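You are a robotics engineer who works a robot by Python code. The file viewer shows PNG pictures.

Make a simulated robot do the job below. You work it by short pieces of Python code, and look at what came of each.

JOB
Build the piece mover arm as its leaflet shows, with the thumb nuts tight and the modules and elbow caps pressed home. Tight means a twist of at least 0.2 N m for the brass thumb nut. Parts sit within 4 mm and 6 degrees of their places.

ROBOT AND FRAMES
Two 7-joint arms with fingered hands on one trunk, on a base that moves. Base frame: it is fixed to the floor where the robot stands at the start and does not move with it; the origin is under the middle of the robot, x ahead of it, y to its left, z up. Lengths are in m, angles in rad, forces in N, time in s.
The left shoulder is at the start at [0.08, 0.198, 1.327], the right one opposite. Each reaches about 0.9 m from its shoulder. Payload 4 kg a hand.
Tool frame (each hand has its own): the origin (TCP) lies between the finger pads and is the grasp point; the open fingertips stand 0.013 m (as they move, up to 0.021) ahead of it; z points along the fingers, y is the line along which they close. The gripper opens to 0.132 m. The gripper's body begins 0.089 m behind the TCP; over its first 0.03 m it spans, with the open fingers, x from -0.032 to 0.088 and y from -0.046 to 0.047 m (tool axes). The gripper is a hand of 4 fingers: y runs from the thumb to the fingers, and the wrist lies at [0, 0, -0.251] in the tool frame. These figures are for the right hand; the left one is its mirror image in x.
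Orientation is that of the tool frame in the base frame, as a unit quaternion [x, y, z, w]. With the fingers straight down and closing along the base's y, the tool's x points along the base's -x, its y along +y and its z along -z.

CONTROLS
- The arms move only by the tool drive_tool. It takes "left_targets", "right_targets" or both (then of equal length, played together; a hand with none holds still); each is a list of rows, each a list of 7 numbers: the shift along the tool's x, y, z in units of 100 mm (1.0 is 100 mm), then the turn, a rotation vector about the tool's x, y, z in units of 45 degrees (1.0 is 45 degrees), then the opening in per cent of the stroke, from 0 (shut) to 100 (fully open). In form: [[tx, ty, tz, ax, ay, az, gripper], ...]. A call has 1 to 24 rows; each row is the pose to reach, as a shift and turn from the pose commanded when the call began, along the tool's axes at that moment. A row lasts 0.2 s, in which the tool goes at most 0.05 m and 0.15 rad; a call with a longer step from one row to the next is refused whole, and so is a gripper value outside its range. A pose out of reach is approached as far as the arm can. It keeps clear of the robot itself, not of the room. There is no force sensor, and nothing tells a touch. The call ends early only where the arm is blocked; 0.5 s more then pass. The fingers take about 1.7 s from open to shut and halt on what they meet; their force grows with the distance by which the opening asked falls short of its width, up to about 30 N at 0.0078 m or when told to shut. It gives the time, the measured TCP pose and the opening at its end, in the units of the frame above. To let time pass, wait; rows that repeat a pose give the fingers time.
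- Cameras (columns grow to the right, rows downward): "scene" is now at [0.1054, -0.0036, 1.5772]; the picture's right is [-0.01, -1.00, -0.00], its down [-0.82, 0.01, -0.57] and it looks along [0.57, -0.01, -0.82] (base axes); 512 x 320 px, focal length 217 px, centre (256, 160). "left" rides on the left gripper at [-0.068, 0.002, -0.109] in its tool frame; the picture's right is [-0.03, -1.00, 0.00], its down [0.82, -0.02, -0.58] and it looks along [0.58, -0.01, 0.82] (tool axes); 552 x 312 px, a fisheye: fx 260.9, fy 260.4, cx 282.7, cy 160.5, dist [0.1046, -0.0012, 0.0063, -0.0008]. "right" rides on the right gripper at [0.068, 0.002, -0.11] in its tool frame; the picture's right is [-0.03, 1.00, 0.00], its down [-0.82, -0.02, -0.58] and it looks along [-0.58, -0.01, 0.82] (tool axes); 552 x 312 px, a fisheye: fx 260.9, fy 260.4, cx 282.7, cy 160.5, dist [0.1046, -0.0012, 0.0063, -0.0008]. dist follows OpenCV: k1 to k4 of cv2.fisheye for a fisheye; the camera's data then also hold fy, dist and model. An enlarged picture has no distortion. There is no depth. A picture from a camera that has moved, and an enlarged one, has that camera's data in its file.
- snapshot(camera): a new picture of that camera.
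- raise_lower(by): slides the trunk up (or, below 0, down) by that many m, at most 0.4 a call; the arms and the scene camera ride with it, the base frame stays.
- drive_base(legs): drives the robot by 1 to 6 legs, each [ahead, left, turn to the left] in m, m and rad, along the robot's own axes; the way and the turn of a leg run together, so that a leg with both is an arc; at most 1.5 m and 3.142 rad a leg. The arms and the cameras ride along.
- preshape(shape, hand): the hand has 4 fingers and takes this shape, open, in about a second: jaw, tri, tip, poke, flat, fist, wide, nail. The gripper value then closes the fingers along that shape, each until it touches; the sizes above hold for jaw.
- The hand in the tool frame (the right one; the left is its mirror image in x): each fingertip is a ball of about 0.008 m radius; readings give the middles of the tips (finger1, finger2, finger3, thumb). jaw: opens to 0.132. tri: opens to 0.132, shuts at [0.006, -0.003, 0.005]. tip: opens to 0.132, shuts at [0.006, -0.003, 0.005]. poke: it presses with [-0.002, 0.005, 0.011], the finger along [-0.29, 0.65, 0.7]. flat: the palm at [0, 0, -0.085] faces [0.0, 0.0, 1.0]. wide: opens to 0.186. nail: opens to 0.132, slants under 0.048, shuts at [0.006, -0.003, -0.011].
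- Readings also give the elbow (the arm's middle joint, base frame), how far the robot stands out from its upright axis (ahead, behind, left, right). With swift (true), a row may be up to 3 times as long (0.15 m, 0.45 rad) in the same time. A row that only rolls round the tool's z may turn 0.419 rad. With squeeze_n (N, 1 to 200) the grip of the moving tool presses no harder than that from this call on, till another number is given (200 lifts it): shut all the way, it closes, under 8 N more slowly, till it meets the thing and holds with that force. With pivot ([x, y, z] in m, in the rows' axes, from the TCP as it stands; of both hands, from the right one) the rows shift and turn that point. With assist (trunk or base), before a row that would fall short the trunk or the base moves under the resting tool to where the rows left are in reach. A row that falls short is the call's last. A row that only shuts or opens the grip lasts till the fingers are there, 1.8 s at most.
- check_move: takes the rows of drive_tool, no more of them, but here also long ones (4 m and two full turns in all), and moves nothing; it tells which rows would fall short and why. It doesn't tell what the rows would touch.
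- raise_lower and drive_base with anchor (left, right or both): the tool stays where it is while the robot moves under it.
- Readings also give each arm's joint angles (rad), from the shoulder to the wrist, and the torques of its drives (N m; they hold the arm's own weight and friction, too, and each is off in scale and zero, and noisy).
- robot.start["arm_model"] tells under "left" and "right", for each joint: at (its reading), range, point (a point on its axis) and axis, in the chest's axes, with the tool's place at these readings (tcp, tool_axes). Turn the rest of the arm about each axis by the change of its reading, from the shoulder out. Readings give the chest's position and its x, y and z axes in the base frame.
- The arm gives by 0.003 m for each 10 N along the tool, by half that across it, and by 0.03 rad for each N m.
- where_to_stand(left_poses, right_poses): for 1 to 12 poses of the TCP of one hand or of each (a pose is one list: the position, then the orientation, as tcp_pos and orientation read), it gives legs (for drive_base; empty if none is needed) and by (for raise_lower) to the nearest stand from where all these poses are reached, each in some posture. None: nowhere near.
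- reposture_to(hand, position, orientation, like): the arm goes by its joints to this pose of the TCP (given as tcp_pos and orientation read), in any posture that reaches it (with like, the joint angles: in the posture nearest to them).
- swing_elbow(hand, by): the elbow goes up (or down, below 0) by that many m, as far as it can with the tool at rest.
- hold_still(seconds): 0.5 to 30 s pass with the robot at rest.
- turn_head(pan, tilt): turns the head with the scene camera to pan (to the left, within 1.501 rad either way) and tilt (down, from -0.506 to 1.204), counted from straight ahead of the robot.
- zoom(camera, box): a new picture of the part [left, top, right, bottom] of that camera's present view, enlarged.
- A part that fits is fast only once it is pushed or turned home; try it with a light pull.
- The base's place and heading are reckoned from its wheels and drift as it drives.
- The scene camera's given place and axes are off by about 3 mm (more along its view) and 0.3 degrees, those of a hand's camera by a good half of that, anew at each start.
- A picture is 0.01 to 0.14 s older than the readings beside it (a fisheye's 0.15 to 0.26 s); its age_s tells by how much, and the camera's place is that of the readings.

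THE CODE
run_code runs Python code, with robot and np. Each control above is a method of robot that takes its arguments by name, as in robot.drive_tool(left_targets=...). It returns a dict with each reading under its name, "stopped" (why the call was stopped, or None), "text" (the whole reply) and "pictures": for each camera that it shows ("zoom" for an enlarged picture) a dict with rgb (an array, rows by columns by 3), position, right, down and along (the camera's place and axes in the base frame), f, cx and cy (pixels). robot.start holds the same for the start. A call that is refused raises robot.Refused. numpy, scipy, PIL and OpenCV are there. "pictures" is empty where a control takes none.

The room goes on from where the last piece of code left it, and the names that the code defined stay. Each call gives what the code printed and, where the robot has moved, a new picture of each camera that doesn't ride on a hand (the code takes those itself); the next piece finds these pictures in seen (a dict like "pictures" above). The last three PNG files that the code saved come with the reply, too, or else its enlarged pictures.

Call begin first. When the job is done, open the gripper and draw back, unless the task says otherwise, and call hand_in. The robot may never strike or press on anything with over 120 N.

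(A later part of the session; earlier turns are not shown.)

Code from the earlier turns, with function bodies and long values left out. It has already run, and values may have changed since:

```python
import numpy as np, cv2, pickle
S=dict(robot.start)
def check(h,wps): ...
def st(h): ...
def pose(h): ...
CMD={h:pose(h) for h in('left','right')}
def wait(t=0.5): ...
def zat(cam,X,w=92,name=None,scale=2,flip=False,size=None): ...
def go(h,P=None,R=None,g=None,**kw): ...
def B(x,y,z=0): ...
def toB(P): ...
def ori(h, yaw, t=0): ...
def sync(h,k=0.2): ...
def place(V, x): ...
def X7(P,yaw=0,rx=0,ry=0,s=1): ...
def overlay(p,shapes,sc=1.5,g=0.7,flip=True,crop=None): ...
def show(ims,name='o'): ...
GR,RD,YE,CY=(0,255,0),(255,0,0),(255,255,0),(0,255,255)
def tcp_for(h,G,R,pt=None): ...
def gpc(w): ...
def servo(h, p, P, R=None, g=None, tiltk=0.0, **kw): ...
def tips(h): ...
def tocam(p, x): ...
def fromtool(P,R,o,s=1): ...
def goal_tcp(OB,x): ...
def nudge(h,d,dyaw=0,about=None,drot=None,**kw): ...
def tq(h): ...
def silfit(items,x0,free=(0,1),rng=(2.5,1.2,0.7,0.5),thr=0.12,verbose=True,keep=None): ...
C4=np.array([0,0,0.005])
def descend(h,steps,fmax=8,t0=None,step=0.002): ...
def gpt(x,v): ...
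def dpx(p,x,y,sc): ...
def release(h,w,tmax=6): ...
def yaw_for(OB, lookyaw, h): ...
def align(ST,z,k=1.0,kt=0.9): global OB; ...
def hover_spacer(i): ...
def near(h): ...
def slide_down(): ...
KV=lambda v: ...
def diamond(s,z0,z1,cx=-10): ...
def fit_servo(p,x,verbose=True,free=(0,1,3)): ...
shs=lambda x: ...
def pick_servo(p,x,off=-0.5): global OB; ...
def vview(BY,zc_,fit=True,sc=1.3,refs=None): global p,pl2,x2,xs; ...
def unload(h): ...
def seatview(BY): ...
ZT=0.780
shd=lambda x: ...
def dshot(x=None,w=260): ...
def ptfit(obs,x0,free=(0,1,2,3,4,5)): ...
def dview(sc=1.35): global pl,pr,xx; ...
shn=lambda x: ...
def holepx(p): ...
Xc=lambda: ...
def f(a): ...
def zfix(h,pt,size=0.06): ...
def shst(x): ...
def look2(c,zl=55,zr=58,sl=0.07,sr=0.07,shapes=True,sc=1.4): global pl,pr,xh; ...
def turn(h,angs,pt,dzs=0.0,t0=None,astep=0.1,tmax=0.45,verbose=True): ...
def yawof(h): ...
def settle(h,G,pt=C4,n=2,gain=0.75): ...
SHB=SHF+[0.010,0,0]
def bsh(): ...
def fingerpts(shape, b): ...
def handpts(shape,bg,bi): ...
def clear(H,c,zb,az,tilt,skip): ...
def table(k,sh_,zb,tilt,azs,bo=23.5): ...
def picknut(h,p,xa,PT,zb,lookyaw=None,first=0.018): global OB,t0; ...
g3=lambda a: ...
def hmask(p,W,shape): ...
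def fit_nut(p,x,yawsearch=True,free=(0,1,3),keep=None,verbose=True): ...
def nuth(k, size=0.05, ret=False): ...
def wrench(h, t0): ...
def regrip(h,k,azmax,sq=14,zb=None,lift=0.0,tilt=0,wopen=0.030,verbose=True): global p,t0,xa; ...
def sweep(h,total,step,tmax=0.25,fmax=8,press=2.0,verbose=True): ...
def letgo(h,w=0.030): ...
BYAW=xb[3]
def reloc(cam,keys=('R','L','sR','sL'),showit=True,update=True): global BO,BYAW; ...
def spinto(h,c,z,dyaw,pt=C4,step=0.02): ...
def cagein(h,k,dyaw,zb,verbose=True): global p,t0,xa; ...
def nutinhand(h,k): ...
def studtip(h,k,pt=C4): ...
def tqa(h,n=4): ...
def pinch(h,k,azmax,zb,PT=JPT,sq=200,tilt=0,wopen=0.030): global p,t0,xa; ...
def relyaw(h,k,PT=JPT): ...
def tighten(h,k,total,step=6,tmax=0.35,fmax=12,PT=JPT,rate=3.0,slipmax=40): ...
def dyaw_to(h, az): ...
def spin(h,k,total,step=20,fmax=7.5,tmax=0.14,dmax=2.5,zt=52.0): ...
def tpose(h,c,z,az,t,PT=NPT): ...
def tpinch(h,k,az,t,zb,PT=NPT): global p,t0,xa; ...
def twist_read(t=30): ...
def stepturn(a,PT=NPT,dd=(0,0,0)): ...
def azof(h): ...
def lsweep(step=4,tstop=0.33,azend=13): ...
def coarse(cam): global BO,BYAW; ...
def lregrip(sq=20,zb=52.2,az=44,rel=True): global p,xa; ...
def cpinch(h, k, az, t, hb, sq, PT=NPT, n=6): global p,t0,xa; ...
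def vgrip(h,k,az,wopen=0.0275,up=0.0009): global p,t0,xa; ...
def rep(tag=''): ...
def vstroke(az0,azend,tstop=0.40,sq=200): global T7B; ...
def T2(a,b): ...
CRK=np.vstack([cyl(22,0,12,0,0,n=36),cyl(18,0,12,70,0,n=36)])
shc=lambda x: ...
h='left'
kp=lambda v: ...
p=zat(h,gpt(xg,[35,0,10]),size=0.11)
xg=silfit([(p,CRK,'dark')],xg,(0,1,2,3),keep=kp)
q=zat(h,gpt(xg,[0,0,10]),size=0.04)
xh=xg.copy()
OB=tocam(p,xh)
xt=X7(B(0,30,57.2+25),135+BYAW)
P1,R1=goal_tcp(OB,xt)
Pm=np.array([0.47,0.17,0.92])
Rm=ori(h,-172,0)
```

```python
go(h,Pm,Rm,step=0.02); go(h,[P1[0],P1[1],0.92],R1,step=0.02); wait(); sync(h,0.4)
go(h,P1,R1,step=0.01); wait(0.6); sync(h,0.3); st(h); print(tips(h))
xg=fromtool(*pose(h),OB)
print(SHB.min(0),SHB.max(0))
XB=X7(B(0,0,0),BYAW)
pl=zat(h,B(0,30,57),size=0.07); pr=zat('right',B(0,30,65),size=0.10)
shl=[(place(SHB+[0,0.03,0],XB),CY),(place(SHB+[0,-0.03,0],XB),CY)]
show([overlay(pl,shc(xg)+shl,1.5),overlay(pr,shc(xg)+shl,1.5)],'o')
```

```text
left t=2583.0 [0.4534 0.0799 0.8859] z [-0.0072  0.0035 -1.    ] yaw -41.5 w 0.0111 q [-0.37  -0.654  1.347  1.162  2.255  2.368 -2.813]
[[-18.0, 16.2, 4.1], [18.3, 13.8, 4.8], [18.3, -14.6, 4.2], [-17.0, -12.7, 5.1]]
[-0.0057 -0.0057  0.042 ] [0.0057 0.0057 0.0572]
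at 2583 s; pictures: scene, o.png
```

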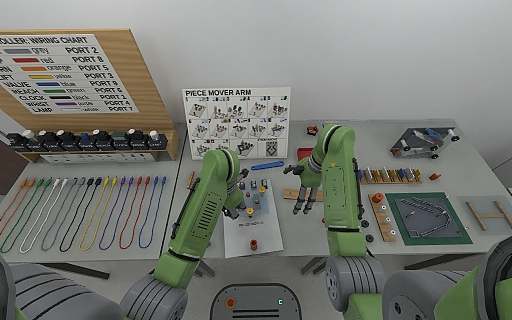

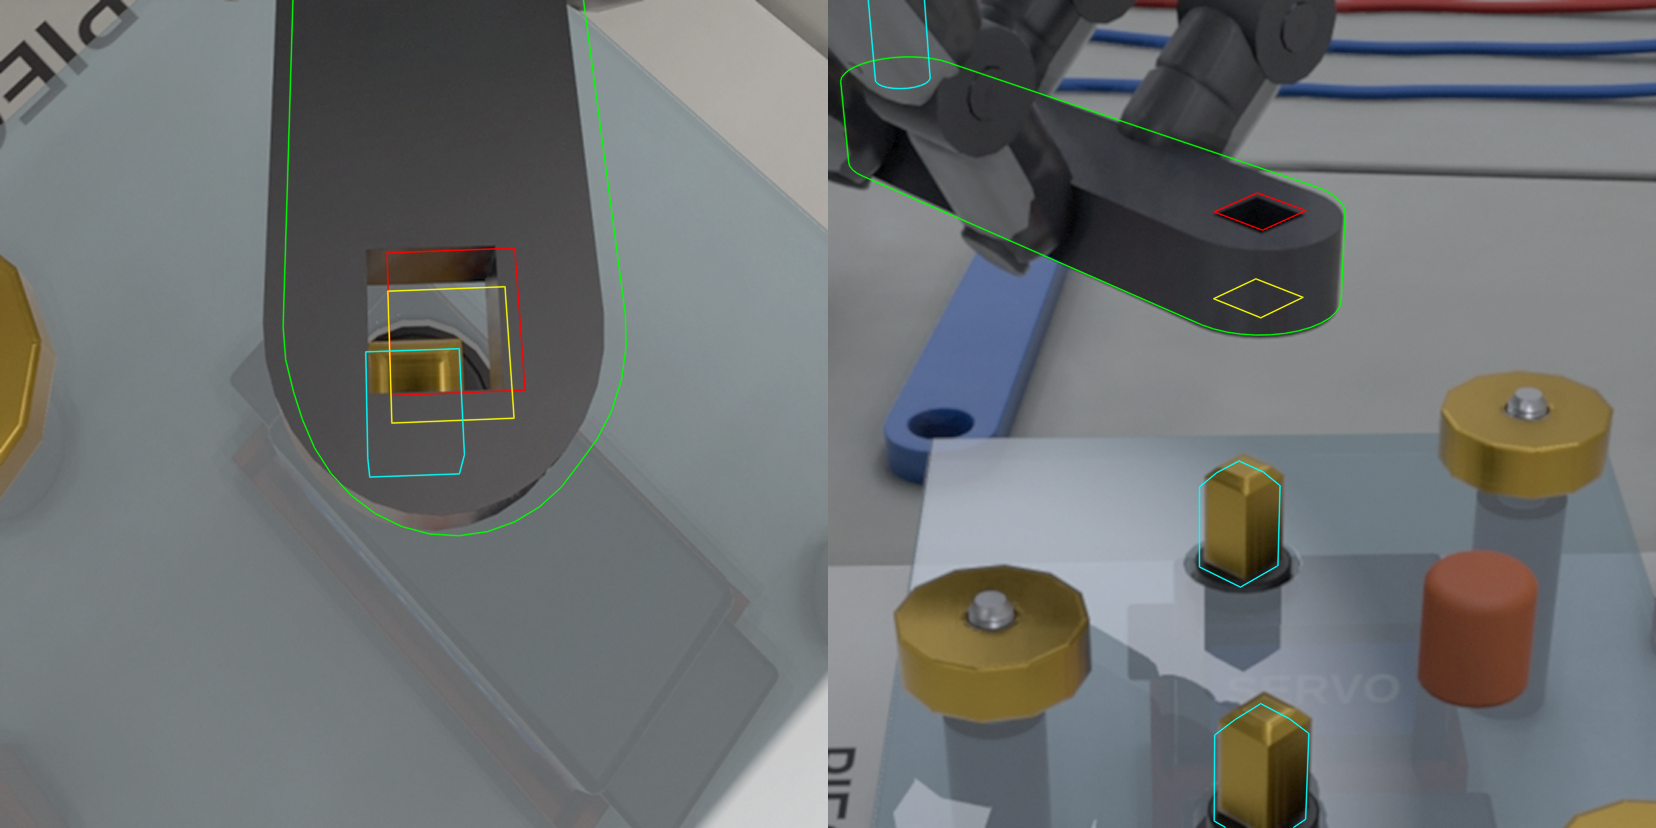

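```python
CRK=CRK+[0.0007,0,0]
kp=lambda v:v[0]<16 or (v[0]>42 and v[0]<52)
def crk_look(h,o,by,show_=True,sl=0.05,sr=0.06):
    global OB
    xg=fromtool(*pose(h),OB)
    pw=zat(h,gpt(xg,[35,0,10]),size=0.11); xg=fromtool(pw['P'],pw['R'],OB); xg=silfit([(pw,CRK,'dark')],xg,(0,1,3),keep=kp); OB=tocam(pw,xg)
    pl=zat(h,gpt(xg,[0,0,3]),size=sl); pr=zat(o,B(0,by,57),size=sr)
    xg=fromtool(pl['P'],pl['R'],OB)
    print('hole in board',np.round(toB(xg[:3]),1),'az %.1f'%((xg[3]-BYAW+180)%360-180),'tilt',xg[4:6].round(1),'OB',(OB[0]*1000).round(1))
    shl=[(place(SHB+[0,by/1000,0],X7(B(0,0,0),BYAW)),CY)]
    if show_: show([overlay(pl,shc(xg)[:3]+shl,1.5),overlay(pr,shc(xg)[:3]+shl,1.5)],'o')
    return xg,pl,pr
xg,pl,pr=crk_look(h,'right',30,False)
d=B(0,30,57.2+5)-xg[:3]; print(d*1000)
nudge(h,d,step=0.005); wait(0.6)
xg,pl,pr=crk_look(h,'right',30)
```

```text
fit [491.4  49.6 870.5] ang [141.5   0.1   0.1] s 1.000 d [-0.5  0.1  0. ] n 96/122 med 0.07
hole in board [ 0.9 30.3 82.5] az 134.9 tilt [0.1 0.1] OB [-48.7   3.6  14.8]
[ -0.8213  -0.3916 -20.3348]
fit [491.1  48.6 850.6] ang [141.5   0.1   0.1] s 1.000 d [ 0.7 -0.5  0. ] n 104/124 med 0.04
hole in board [ 0.4 29.4 62.6] az 134.9 tilt [0.1 0.1] OB [-49.5   3.7  14.8]
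at 2585 s; pictures: scene, o.png
```

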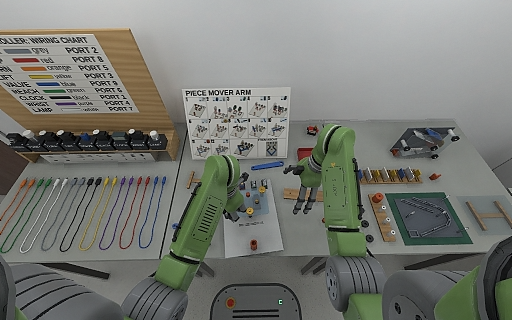

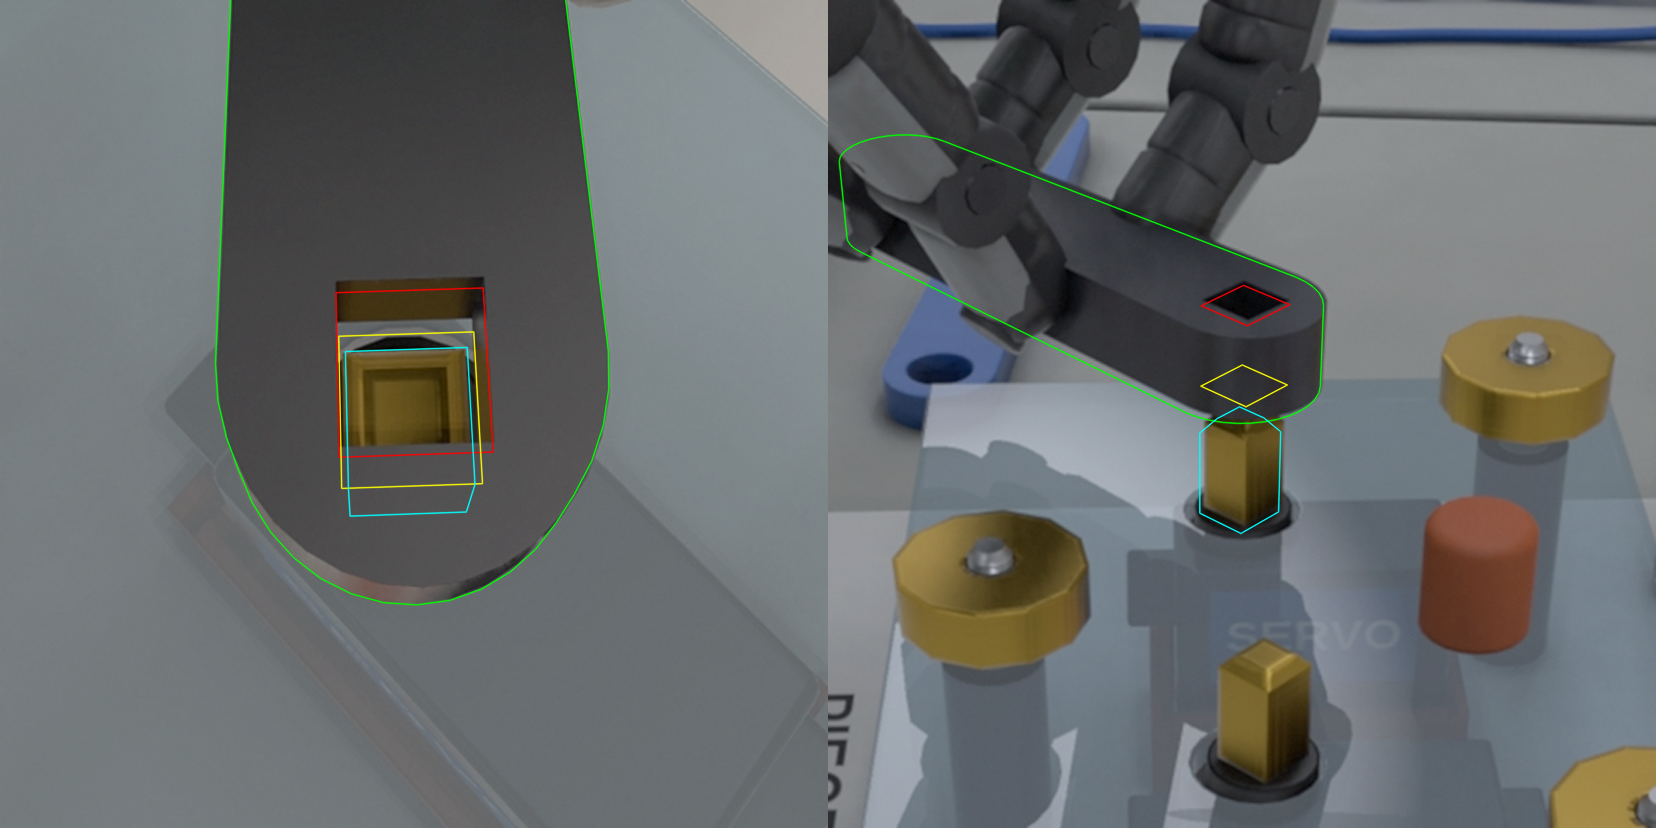

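```python
CRK=CRK-[0.0007,0,0]
xg[:3]=gpt(xg,[0.65,0,0]); OB=tocam(pl,xg)
wait(); t0=tq(h)
descend(h,[-0.003,-0.002,-0.002,-0.002],fmax=5,t0=t0)
xg,pl,pr=crk_look(h,'right',30)
```

```text
z 74.6 lag [ 1.  -0.3  0.5] F [-0.1  0.2  0.5]
z 71.8 lag [-0.  -0.4 -0.3] F [-0.  -0.1 -0.1]
z 70.0 lag [ 0.3  0.5 -0.1] F [-0.2  0.2  0.2]
z 68.8 lag [-0.2 -0.5  0.7] F [-0.  -0.2 -0.3]
fit [490.2  48.5 840.6] ang [141.7   0.1   0.1] s 1.000 d [-0. -0.  0.] n 113/126 med 0.05
hole in board [-0.5 29.4 52.6] az 135.1 tilt [0.1 0.1] OB [-48.8   3.6  14.8]
at 2589 s; pictures: scene, o.png
```

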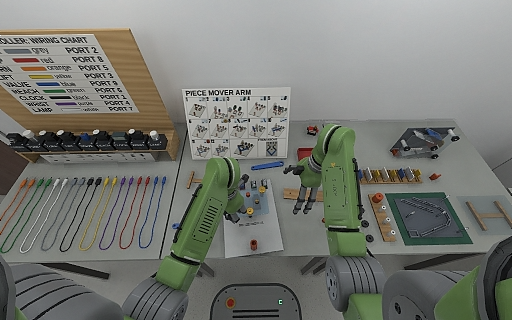

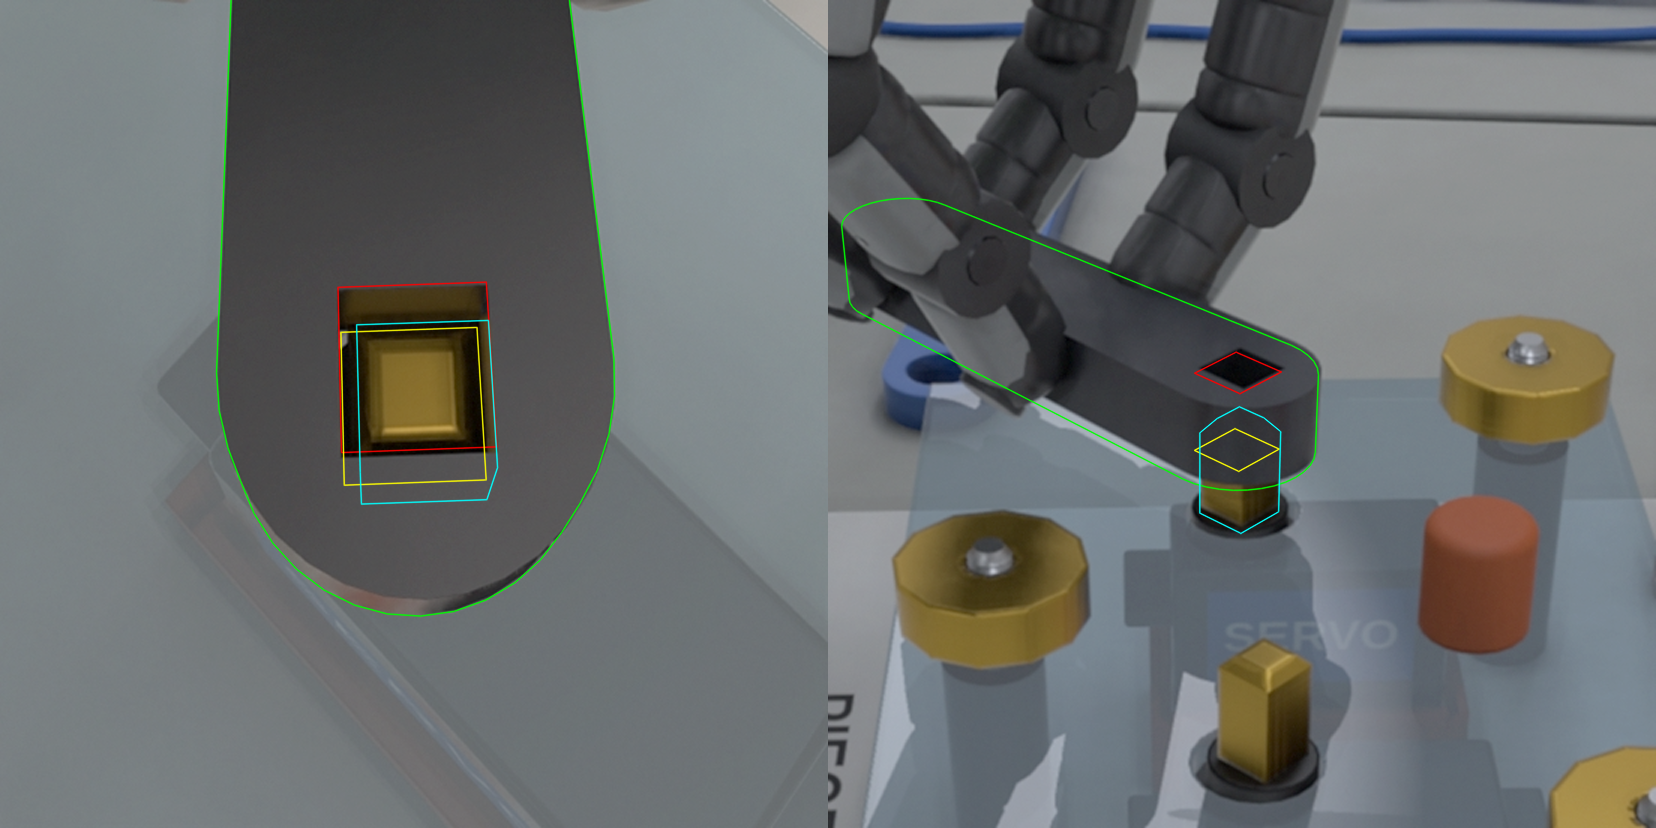

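```python
descend(h,[-0.003,-0.003,-0.002,-0.0015,-0.001,-0.001],fmax=3,t0=t0)
xg,pl,pr=crk_look(h,'right',30,sr=0.09); print(tips(h))
```

```text
z 65.9 lag [-0.8  0.5  0.8] F [-0.2 -0.2  0.5]
z 60.8 lag [-0.  -1.  -1.3] F [0.3 0.  0.3]
z 60.3 lag [-1.4  0.3  0.2] F [0.1 0.2 0.2]
z 57.9 lag [-0.6  0.5 -0.7] F [0.  0.  0.4]
z 56.9 lag [ 0.  -0.  -0.7] F [ 0.3  0.1 -0.7]
z 56.7 lag [ 0.  -0.1  0.1] F [-0.  -0.3 -1.9]
fit [490.   49.1 829.7] ang [141.6   0.    0. ] s 1.000 d [-0.  -0.1  0. ] n 114/126 med 0.02
hole in board [-0.6 30.  41.7] az 135.1 tilt [0. 0.] OB [-48.9   3.5  14.8]
[[-18.0, 16.2, 4.1], [18.1, 12.9, 5.2], [18.3, -14.6, 4.2], [-18.5, -12.3, 4.6]]
at 2596 s; pictures: scene, o.png
```

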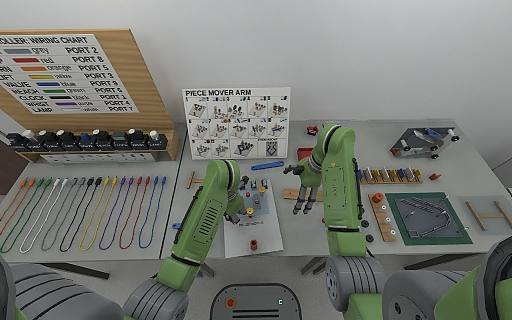

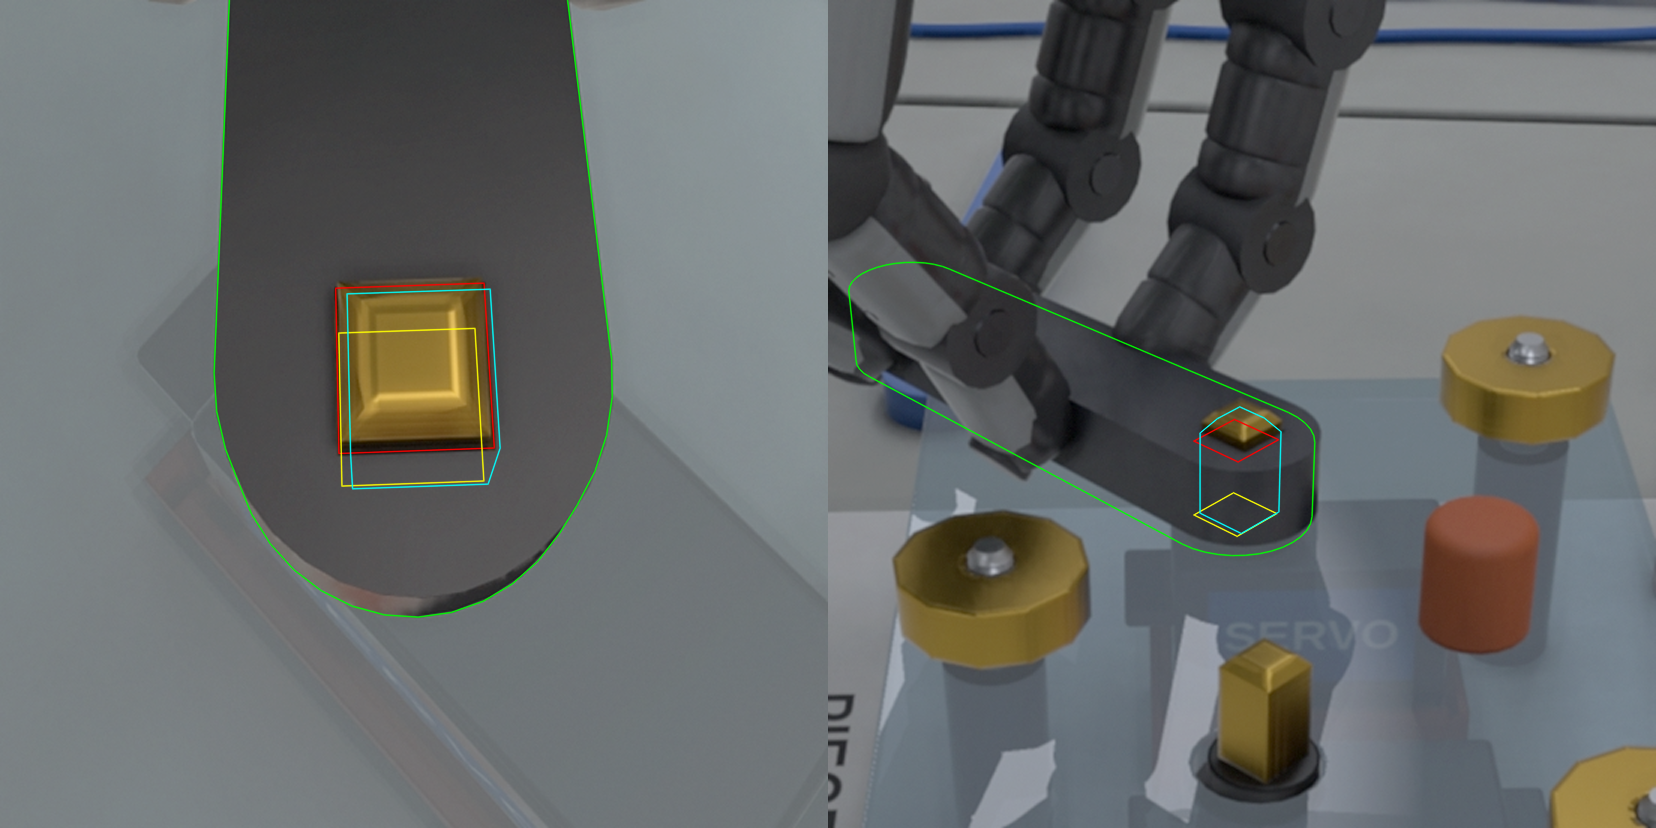

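```python
descend(h,[-0.0007,-0.0007],fmax=5,t0=t0)
xg,pl,pr=crk_look(h,'right',30,sr=0.09); print(tips(h))
```

```text
z 56.7 lag [-0.5  1.1  0.8] F [-0.3 -0.3 -0.9]
z 56.7 lag [-0.5  1.1  1.5] F [-0.6 -0.2 -1.5]
fit [489.3  49.  828.6] ang [141.5   0.    0. ] s 1.000 d [-0.2 -0.3  0. ] n 111/126 med 0.10
hole in board [-1.3 30.  40.6] az 134.9 tilt [0. 0.] OB [-48.9   3.2  14.8]
[[-17.9, 13.0, 4.2], [18.7, 10.8, 3.9], [17.9, -12.2, 2.9], [-18.9, -9.7, 3.5]]
at 2598 s; pictures: scene, o.png
```

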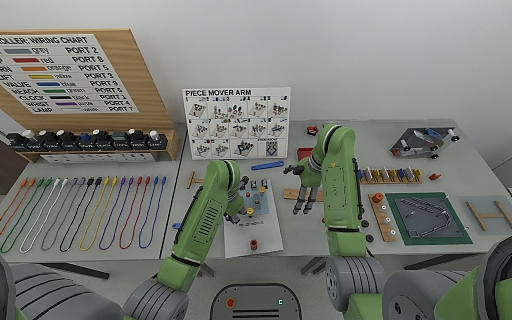

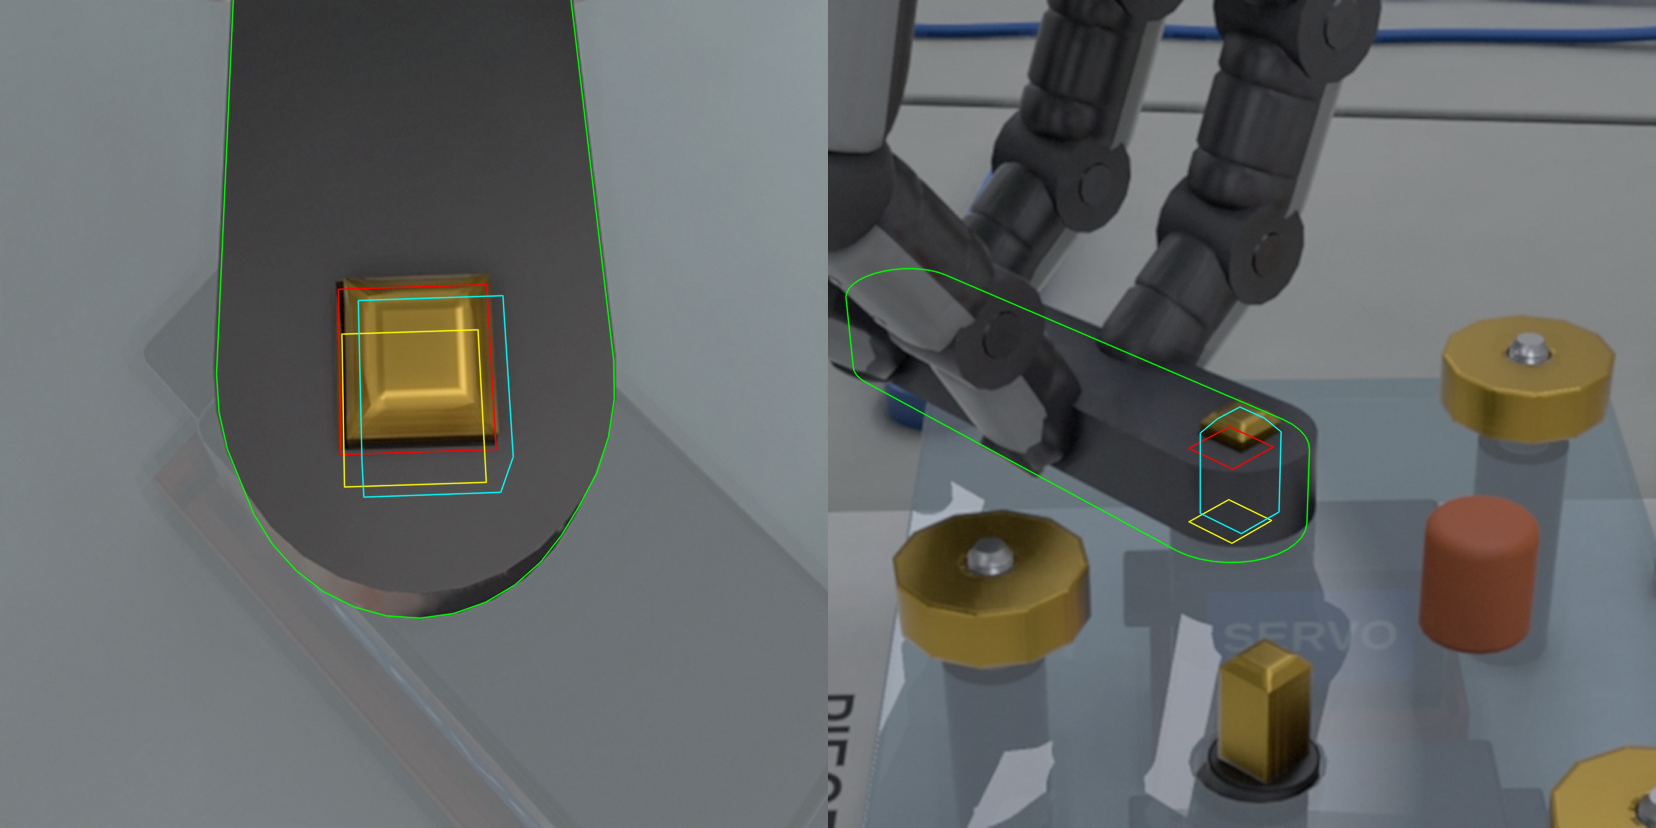

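```python
go(h,g=gpc(0.032)); nudge(h,[0,0,0.001]); release(h,0.032)
nudge(h,[0,0,0.012],step=0.004); nudge(h,[0,0,0.03],step=0.01); wait(0.6)
xL=X7(B(0,30,42),135+BYAW)
pl=zat(h,gpt(xL,[35,0,10]),size=0.11); pr=zat('right',gpt(xL,[25,0,10]),size=0.11)
show([overlay(pl,shc(xL),1.5),overlay(pr,shc(xL),1.5)],'o')
```

```text
released after 11 [[-18.7, 23.4, 4.4], [18.2, 24.0, 7.0], [17.9, -22.8, 5.0], [-18.9, -24.2, 4.6]]
at 2608 s; pictures: scene, o.png
```

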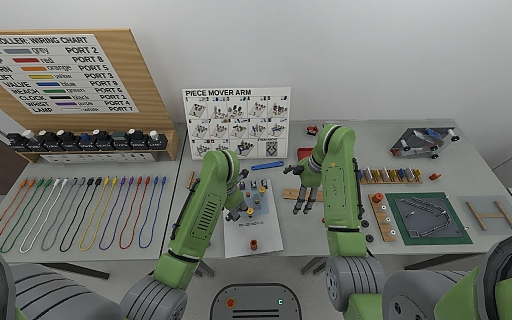

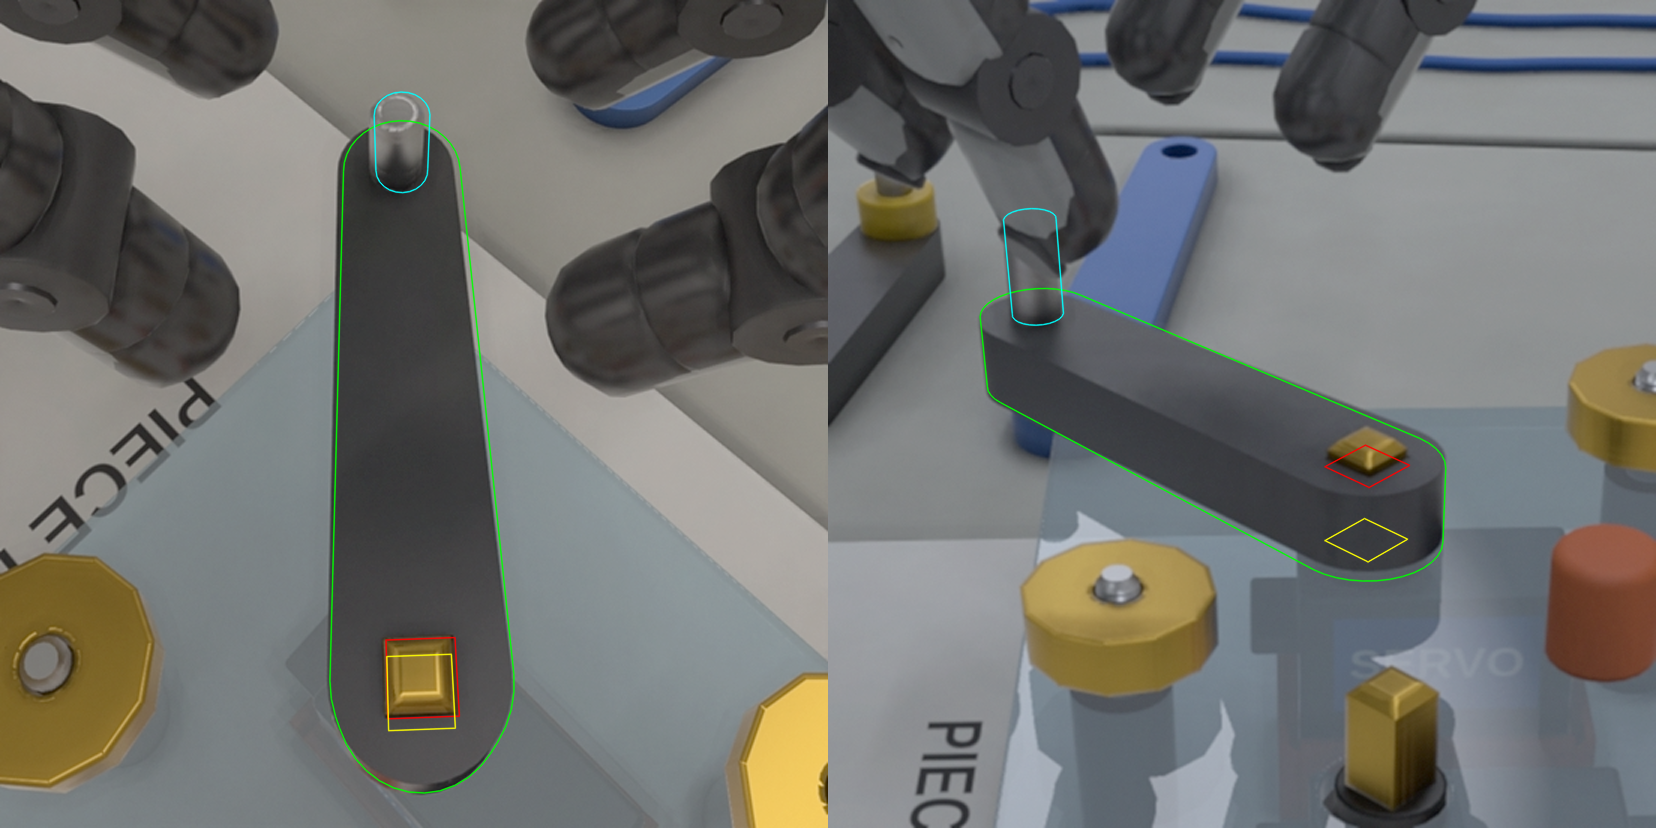

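```python
go(h,[CMD[h][0][0],CMD[h][0][1],0.94],step=0.02)
go('right',[0.535,-0.20,0.92],ori('right',100+BYAW,15),step=0.02)
xc=X7([0.3614,0.165,ZT],81)
R=ori(h,81,0); P=tcp_for(h,gpt(xc,[48,0,9.7]),R,C4); print(P)
way=[([0.45,0.15,0.94],ori(h,-150,0)),([0.44,0.19,0.94],ori(h,-70,0)),([0.41,0.21,0.94],ori(h,10,0)),([P[0],P[1],0.94],R),(P+[0,0,0.05],R),(P,R)]
print(check(h,way))
```

```text
[0.3689 0.2124 0.7947]
left hand would fall short: row 3, 4, 5, 6 (row 3: joint 3, 7 at its end (1 is at the shoulder); short by 0.018 m and 2.478 rad; another posture of the arm reaches the last pose; with assist the robot looks for a place from which the rows are in reach)
left fingertips at the last pose, as now bent (base frame): [[0.533, 0.184, 0.79], [0.532, 0.22, 0.789], [0.485, 0.218, 0.79], [0.485, 0.181, 0.79]]
at 2610 s; pictures: scene
```

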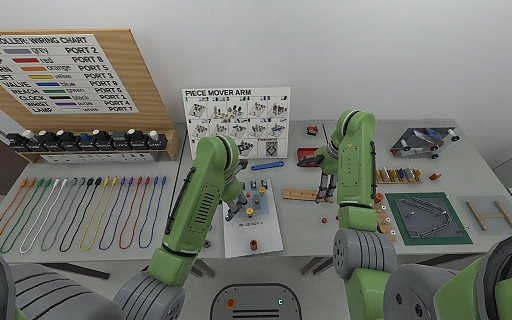

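```python
go(h,*way[0],step=0.03); go(h,*way[1],step=0.03); st(h)
print(check(h,way[2:]))
```

```text
left t=2615.5 [0.4402 0.19   0.94  ] z [ 0.0028  0.0002 -1.    ] yaw 110.4 w 0.032 q [-0.033 -0.714  1.293  1.489  1.827  2.88  -0.925]
every row is in reach
left fingertips at the last pose, as now bent (base frame): [[0.531, 0.184, 0.789], [0.53, 0.22, 0.788], [0.483, 0.219, 0.789], [0.483, 0.182, 0.789]]
at 2616 s; pictures: scene
```

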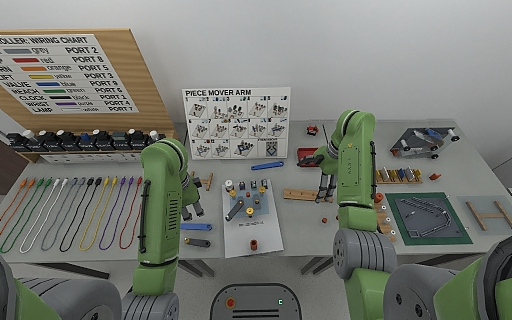

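```python
for w in way[2:5]: go(h,*w,step=0.025)
wait(); sync(h,0.4); go(h,*way[4]); wait(0.6); st(h)
p=zat(h,gpt(xc,[35,0,10]),size=0.12)
kp2=lambda v:v[0]<55
xc=silfit([(p,CRK,'dark')],xc,(0,1,3),keep=kp2,rng=(4,2.5,1.2,0.7,0.5))
show(overlay(p,shc(xc),1.5),'o')
```

```text
left t=2623.3 [0.3692 0.2135 0.8451] z [ 0.0039 -0.0021 -1.    ] yaw -99.1 w 0.032 q [ 0.061 -0.735  0.756  1.89   2.192  2.457  1.97 ]
fit [362.5 167.  780. ] ang [81.4  0.   0. ] s 1.000 d [1.1 2.  0. ] n 158/206 med 0.05
at 2623 s; pictures: scene, o.png
```

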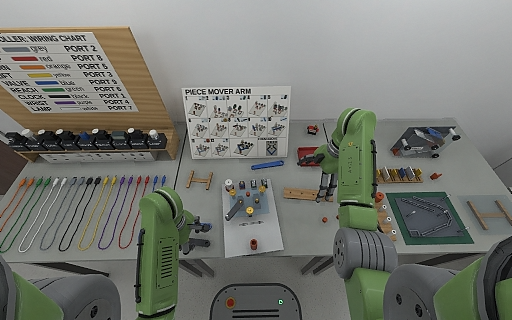

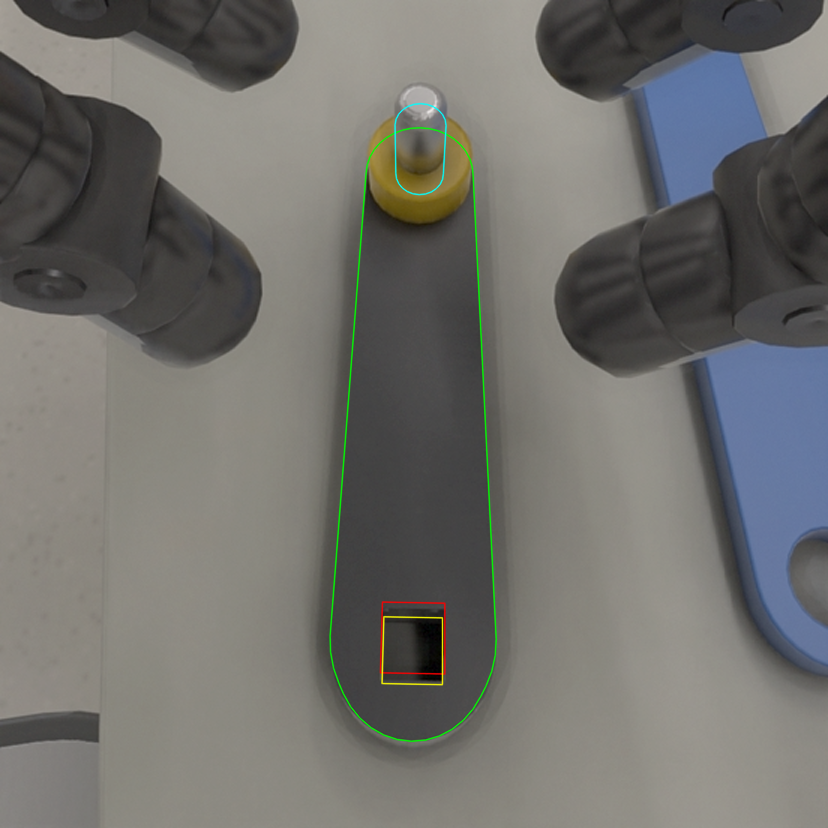

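```python
gl=[40,0,9.5]; R=ori(h,xc[3],0)
kp=lambda v:v[0]<10 or (v[0]>35 and v[0]<44)
servo(h,p,tcp_for(h,gpt(xc,gl)+[0,0,0.012],R,C4),R,step=0.008); wait(0.6)
p=zat(h,gpt(xc,[35,0,10]),size=0.11); xc=silfit([(p,CRK,'dark')],xc,(0,1,3),keep=kp)
e=tcp_for(h,gpt(xc,gl),R,C4)-p['P']; print('err',(e*1000).round(1))
nudge(h,[0.7*e[0],0.7*e[1],e[2]+0.004],step=0.004); wait(); t0=tq(h)
descend(h,[-0.002,-0.001,-0.001],fmax=2,t0=t0)
p=zat(h,gpt(xc,[35,0,10]),size=0.11); xc=silfit([(p,CRK,'dark')],xc,(0,1,3),keep=kp)
e=tcp_for(h,gpt(xc,gl),R,C4)-p['P']; print('err',(e*1000).round(1))
show(overlay(p,shc(xc),1.5),'o'); st(h); print(tips(h))
```

```text
fit [362.5 167.7 780. ] ang [84.  0.  0.] s 1.000 d [0.  0.7 0. ] n 69/108 med 0.12
err [ -2.1   1.7 -12.6]
z 7.3 lag [ 1.4 -0.6 -0.4] F [ 0.4 -0.2 -0.1]
z 7.1 lag [-1.7  0.2  0.4] F [ 0.2 -0.1 -0.1]
z 6.0 lag [-0.5  0.5  0.3] F [ 0.1 -0.3 -2.3]
fit [362.4 167.8 780. ] ang [83.9  0.   0. ] s 1.000 d [-0.1  0.1  0. ] n 75/108 med 0.13
err [-0.3  0.8  0.3]
left t=2629.9 [0.3669 0.2073 0.794 ] z [ 0.0023 -0.0033 -1.    ] yaw -98.6 w 0.0323 q [ 0.033 -0.651  0.562  1.873  2.347  2.231  2.162]
[[-18.7, 23.4, 4.4], [17.2, 23.7, 4.6], [17.9, -22.8, 5.0], [-18.9, -24.2, 4.6]]
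at 2630 s; pictures: scene, o.png
```

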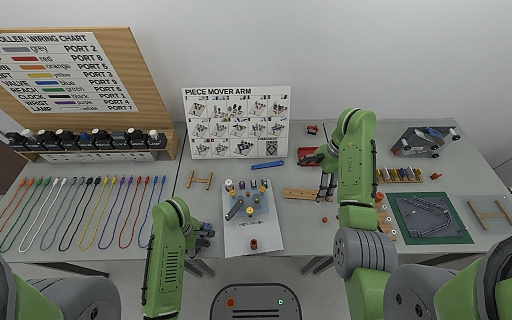

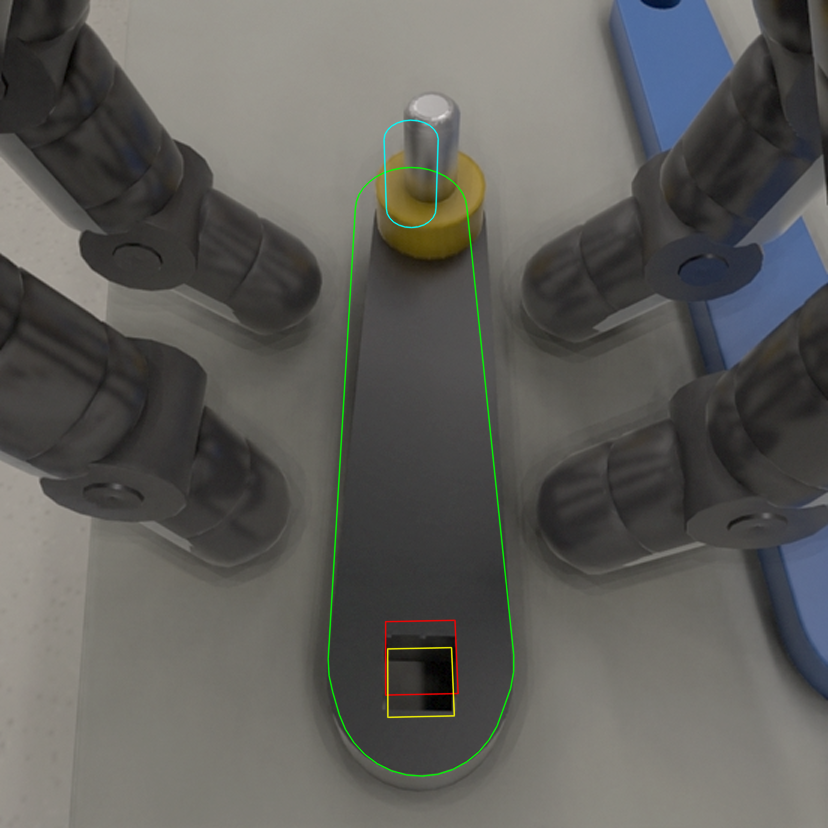

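```python
nudge(h,[0,0,0.0006]); nudge(h,[0.0014,-0.0002,0]); wait()
go(h,g=0,squeeze_n=16); wait(1.5); print(tips(h),S[h+'_grip_width'])
nudge(h,[0,0,0.004],step=0.002); nudge(h,[0,0,0.026],step=0.006); wait(0.6); print(tips(h))
xg=X7([0.3624,0.1662,ZT+0.030],81.4)
p=zat(h,gpt(xg,[35,0,10]),size=0.11); xg=silfit([(p,CRK,'dark')],xg,(0,1,3),keep=kp,rng=(4,2.5,1.2,0.7,0.5)); y=silfit([(p,CRK,'dark')],xg,(0,1,2,3),keep=kp)
q=zat(h,gpt(xg,[0,0,10]),size=0.04)
show([overlay(p,shc(xg),1.5),overlay(q,shc(xg),1.5)],'o'); st(h)
```

```text
[[-17.6, 14.2, 5.3], [18.1, 13.1, 5.4], [18.1, -14.9, 3.9], [-19.4, -14.3, 4.5]] 0.0135
[[-17.6, 14.2, 5.3], [18.1, 13.1, 5.4], [18.1, -14.9, 3.9], [-19.4, -14.3, 4.5]]
fit [363.4 167.3 810. ] ang [82.8  0.   0. ] s 1.000 d [1.  1.1 0. ] n 81/108 med 0.06
fit [363.4 167.4 809.8] ang [82.8  0.   0. ] s 1.000 d [ 0.   0.  -0.2] n 80/108 med 0.04
left t=2637.0 [0.3693 0.2054 0.8246] z [ 0.0023 -0.0033 -1.    ] yaw -98.6 w 0.0135 q [ 0.031 -0.688  0.658  1.897  2.253  2.374  2.07 ]
at 2637 s; pictures: scene, o.png
```

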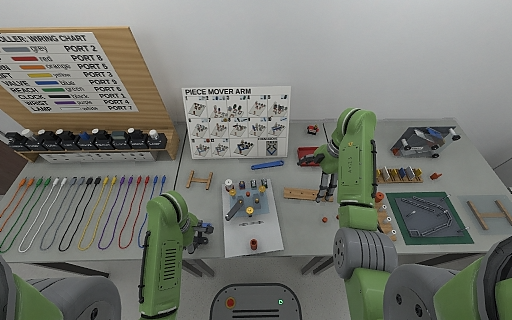

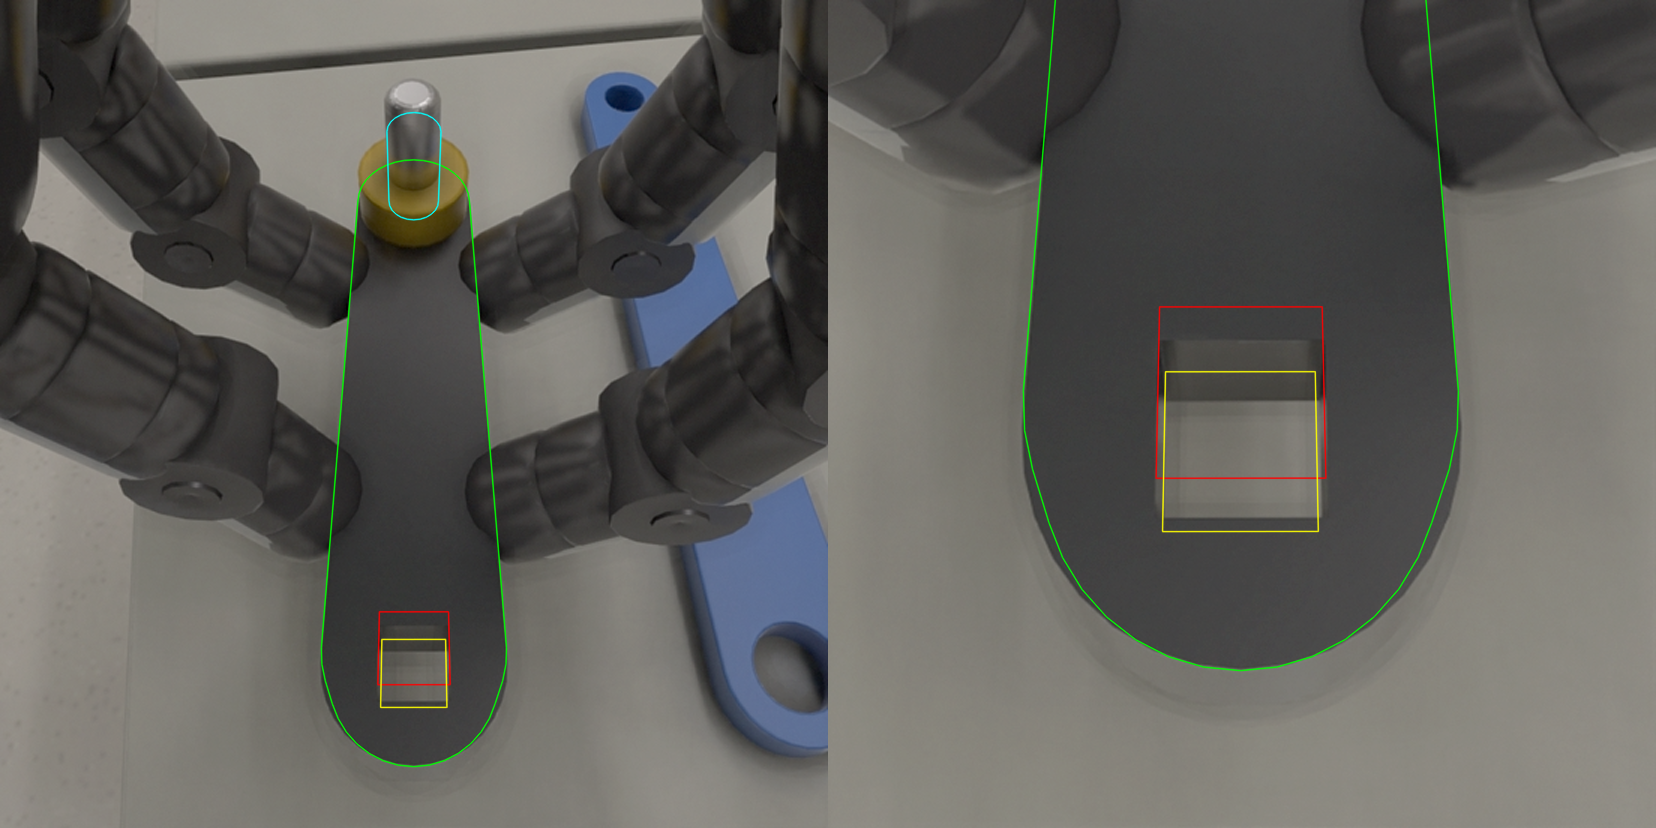

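```python
obs=[([4.2,4.2,12],dpx(q,331,340,1.5)),([4.2,-4.2,12],dpx(q,495,340,1.5)),([-4.2,-4.2,12],dpx(q,499,517,1.5)),([-4.2,4.2,12],dpx(q,328,517,1.5))]
xh=ptfit(obs,xg,(0,1)); print(xh, (xh-xg)[:3]*1000)
OB=tocam(q,xh); print(OB[0]*1000)
go(h,g=0,squeeze_n=20)
xt=X7(B(0,-30,57.2+25),-135+BYAW)
P1,R1=goal_tcp(OB,xt); print(P1)
go(h,[CMD[h][0][0],CMD[h][0][1],0.93],step=0.015)
go(h,[0.41,0.18,0.93],ori(h,10,0),step=0.02); go(h,[0.43,0.10,0.93],ori(h,-60,0),step=0.02); st(h)
print(check(h,[([P1[0],P1[1],0.93],R1),(P1,R1),(P1-[0,0,0.04],R1)]))
```

```text
res [0.1 0.1 0.1 0.1]
[ 0.3632  0.1656  0.81   82.8306  0.      0.      1.    ] [-0.2041 -1.7342  0.    ]
[-40.3064   0.7547  14.7904]
[ 0.4722 -0.0419  0.8849]
left t=2644.6 [0.4303 0.1004 0.9307] z [ 0.0012  0.0016 -1.    ] yaw 120.0 w 0.0135 q [-0.335 -0.878  1.587  1.241  2.124  2.539 -0.157]
every row is in reach
left fingertips at the last pose, as now bent (base frame): [[0.653, -0.007, 0.839], [0.637, -0.039, 0.839], [0.661, -0.052, 0.84], [0.677, -0.019, 0.839]]
at 2645 s; pictures: scene
```

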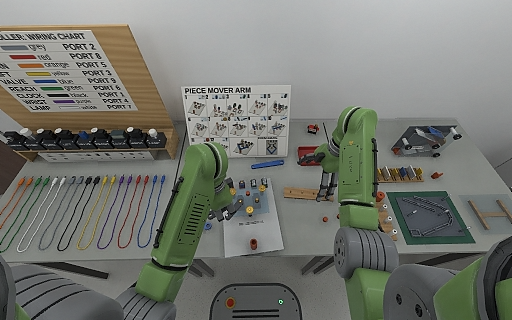

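```python
go(h,[P1[0],P1[1],0.93],R1,step=0.02); wait(); sync(h,0.4)
go(h,P1,R1,step=0.01); wait(0.6); sync(h,0.3); st(h); print(tips(h))
def crk_look2(h,o,by,sl=0.05,sr=0.06):
    xg=fromtool(*pose(h),OB)
    pl=zat(h,gpt(xg,[0,0,3]),size=sl); pr=zat(o,B(0,by,57),size=sr)
    xg=fromtool(pl['P'],pl['R'],OB)
    print('hole in board',np.round(toB(xg[:3]),1),'az %.1f'%((xg[3]-BYAW+180)%360-180),'tilt',xg[4:6].round(1),'OB',(OB[0]*1000).round(1))
    shl=[(place(SHB+[0,by/1000,0],X7(B(0,0,0),BYAW)),CY)]
    show([overlay(pl,shc(xg)[:3]+shl,1.5),overlay(pr,shc(xg)[:3]+shl,1.5)],'o')
    return xg,pl,pr
xg,pl,pr=crk_look2(h,'right',-30)
d=B(0,-30,57.2+6)-xg[:3]; print(d*1000)
nudge(h,d,step=0.005); wait(0.6)
xg,pl,pr=crk_look2(h,'right',-30)
```

```text
left t=2650.2 [ 0.4725 -0.0418  0.8862] z [ 0.005   0.0039 -1.    ] yaw 50.0 w 0.0138 q [-0.635 -0.361  1.389  0.803  2.288  2.309 -0.911]
[[-17.6, 14.2, 5.3], [18.1, 13.1, 5.4], [18.1, -13.6, 4.4], [-18.5, -12.8, 4.9]]
hole in board [ -0.1 -30.   83.3] az -135.1 tilt [ 0.1 -0.3] OB [-40.3   0.8  14.8]
[  0.1331   0.0099 -20.1493]
hole in board [  0.1 -28.9  63.4] az -135.0 tilt [ 0.  -0.3] OB [-40.3   0.8  14.8]
at 2652 s; pictures: scene, o.png
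```

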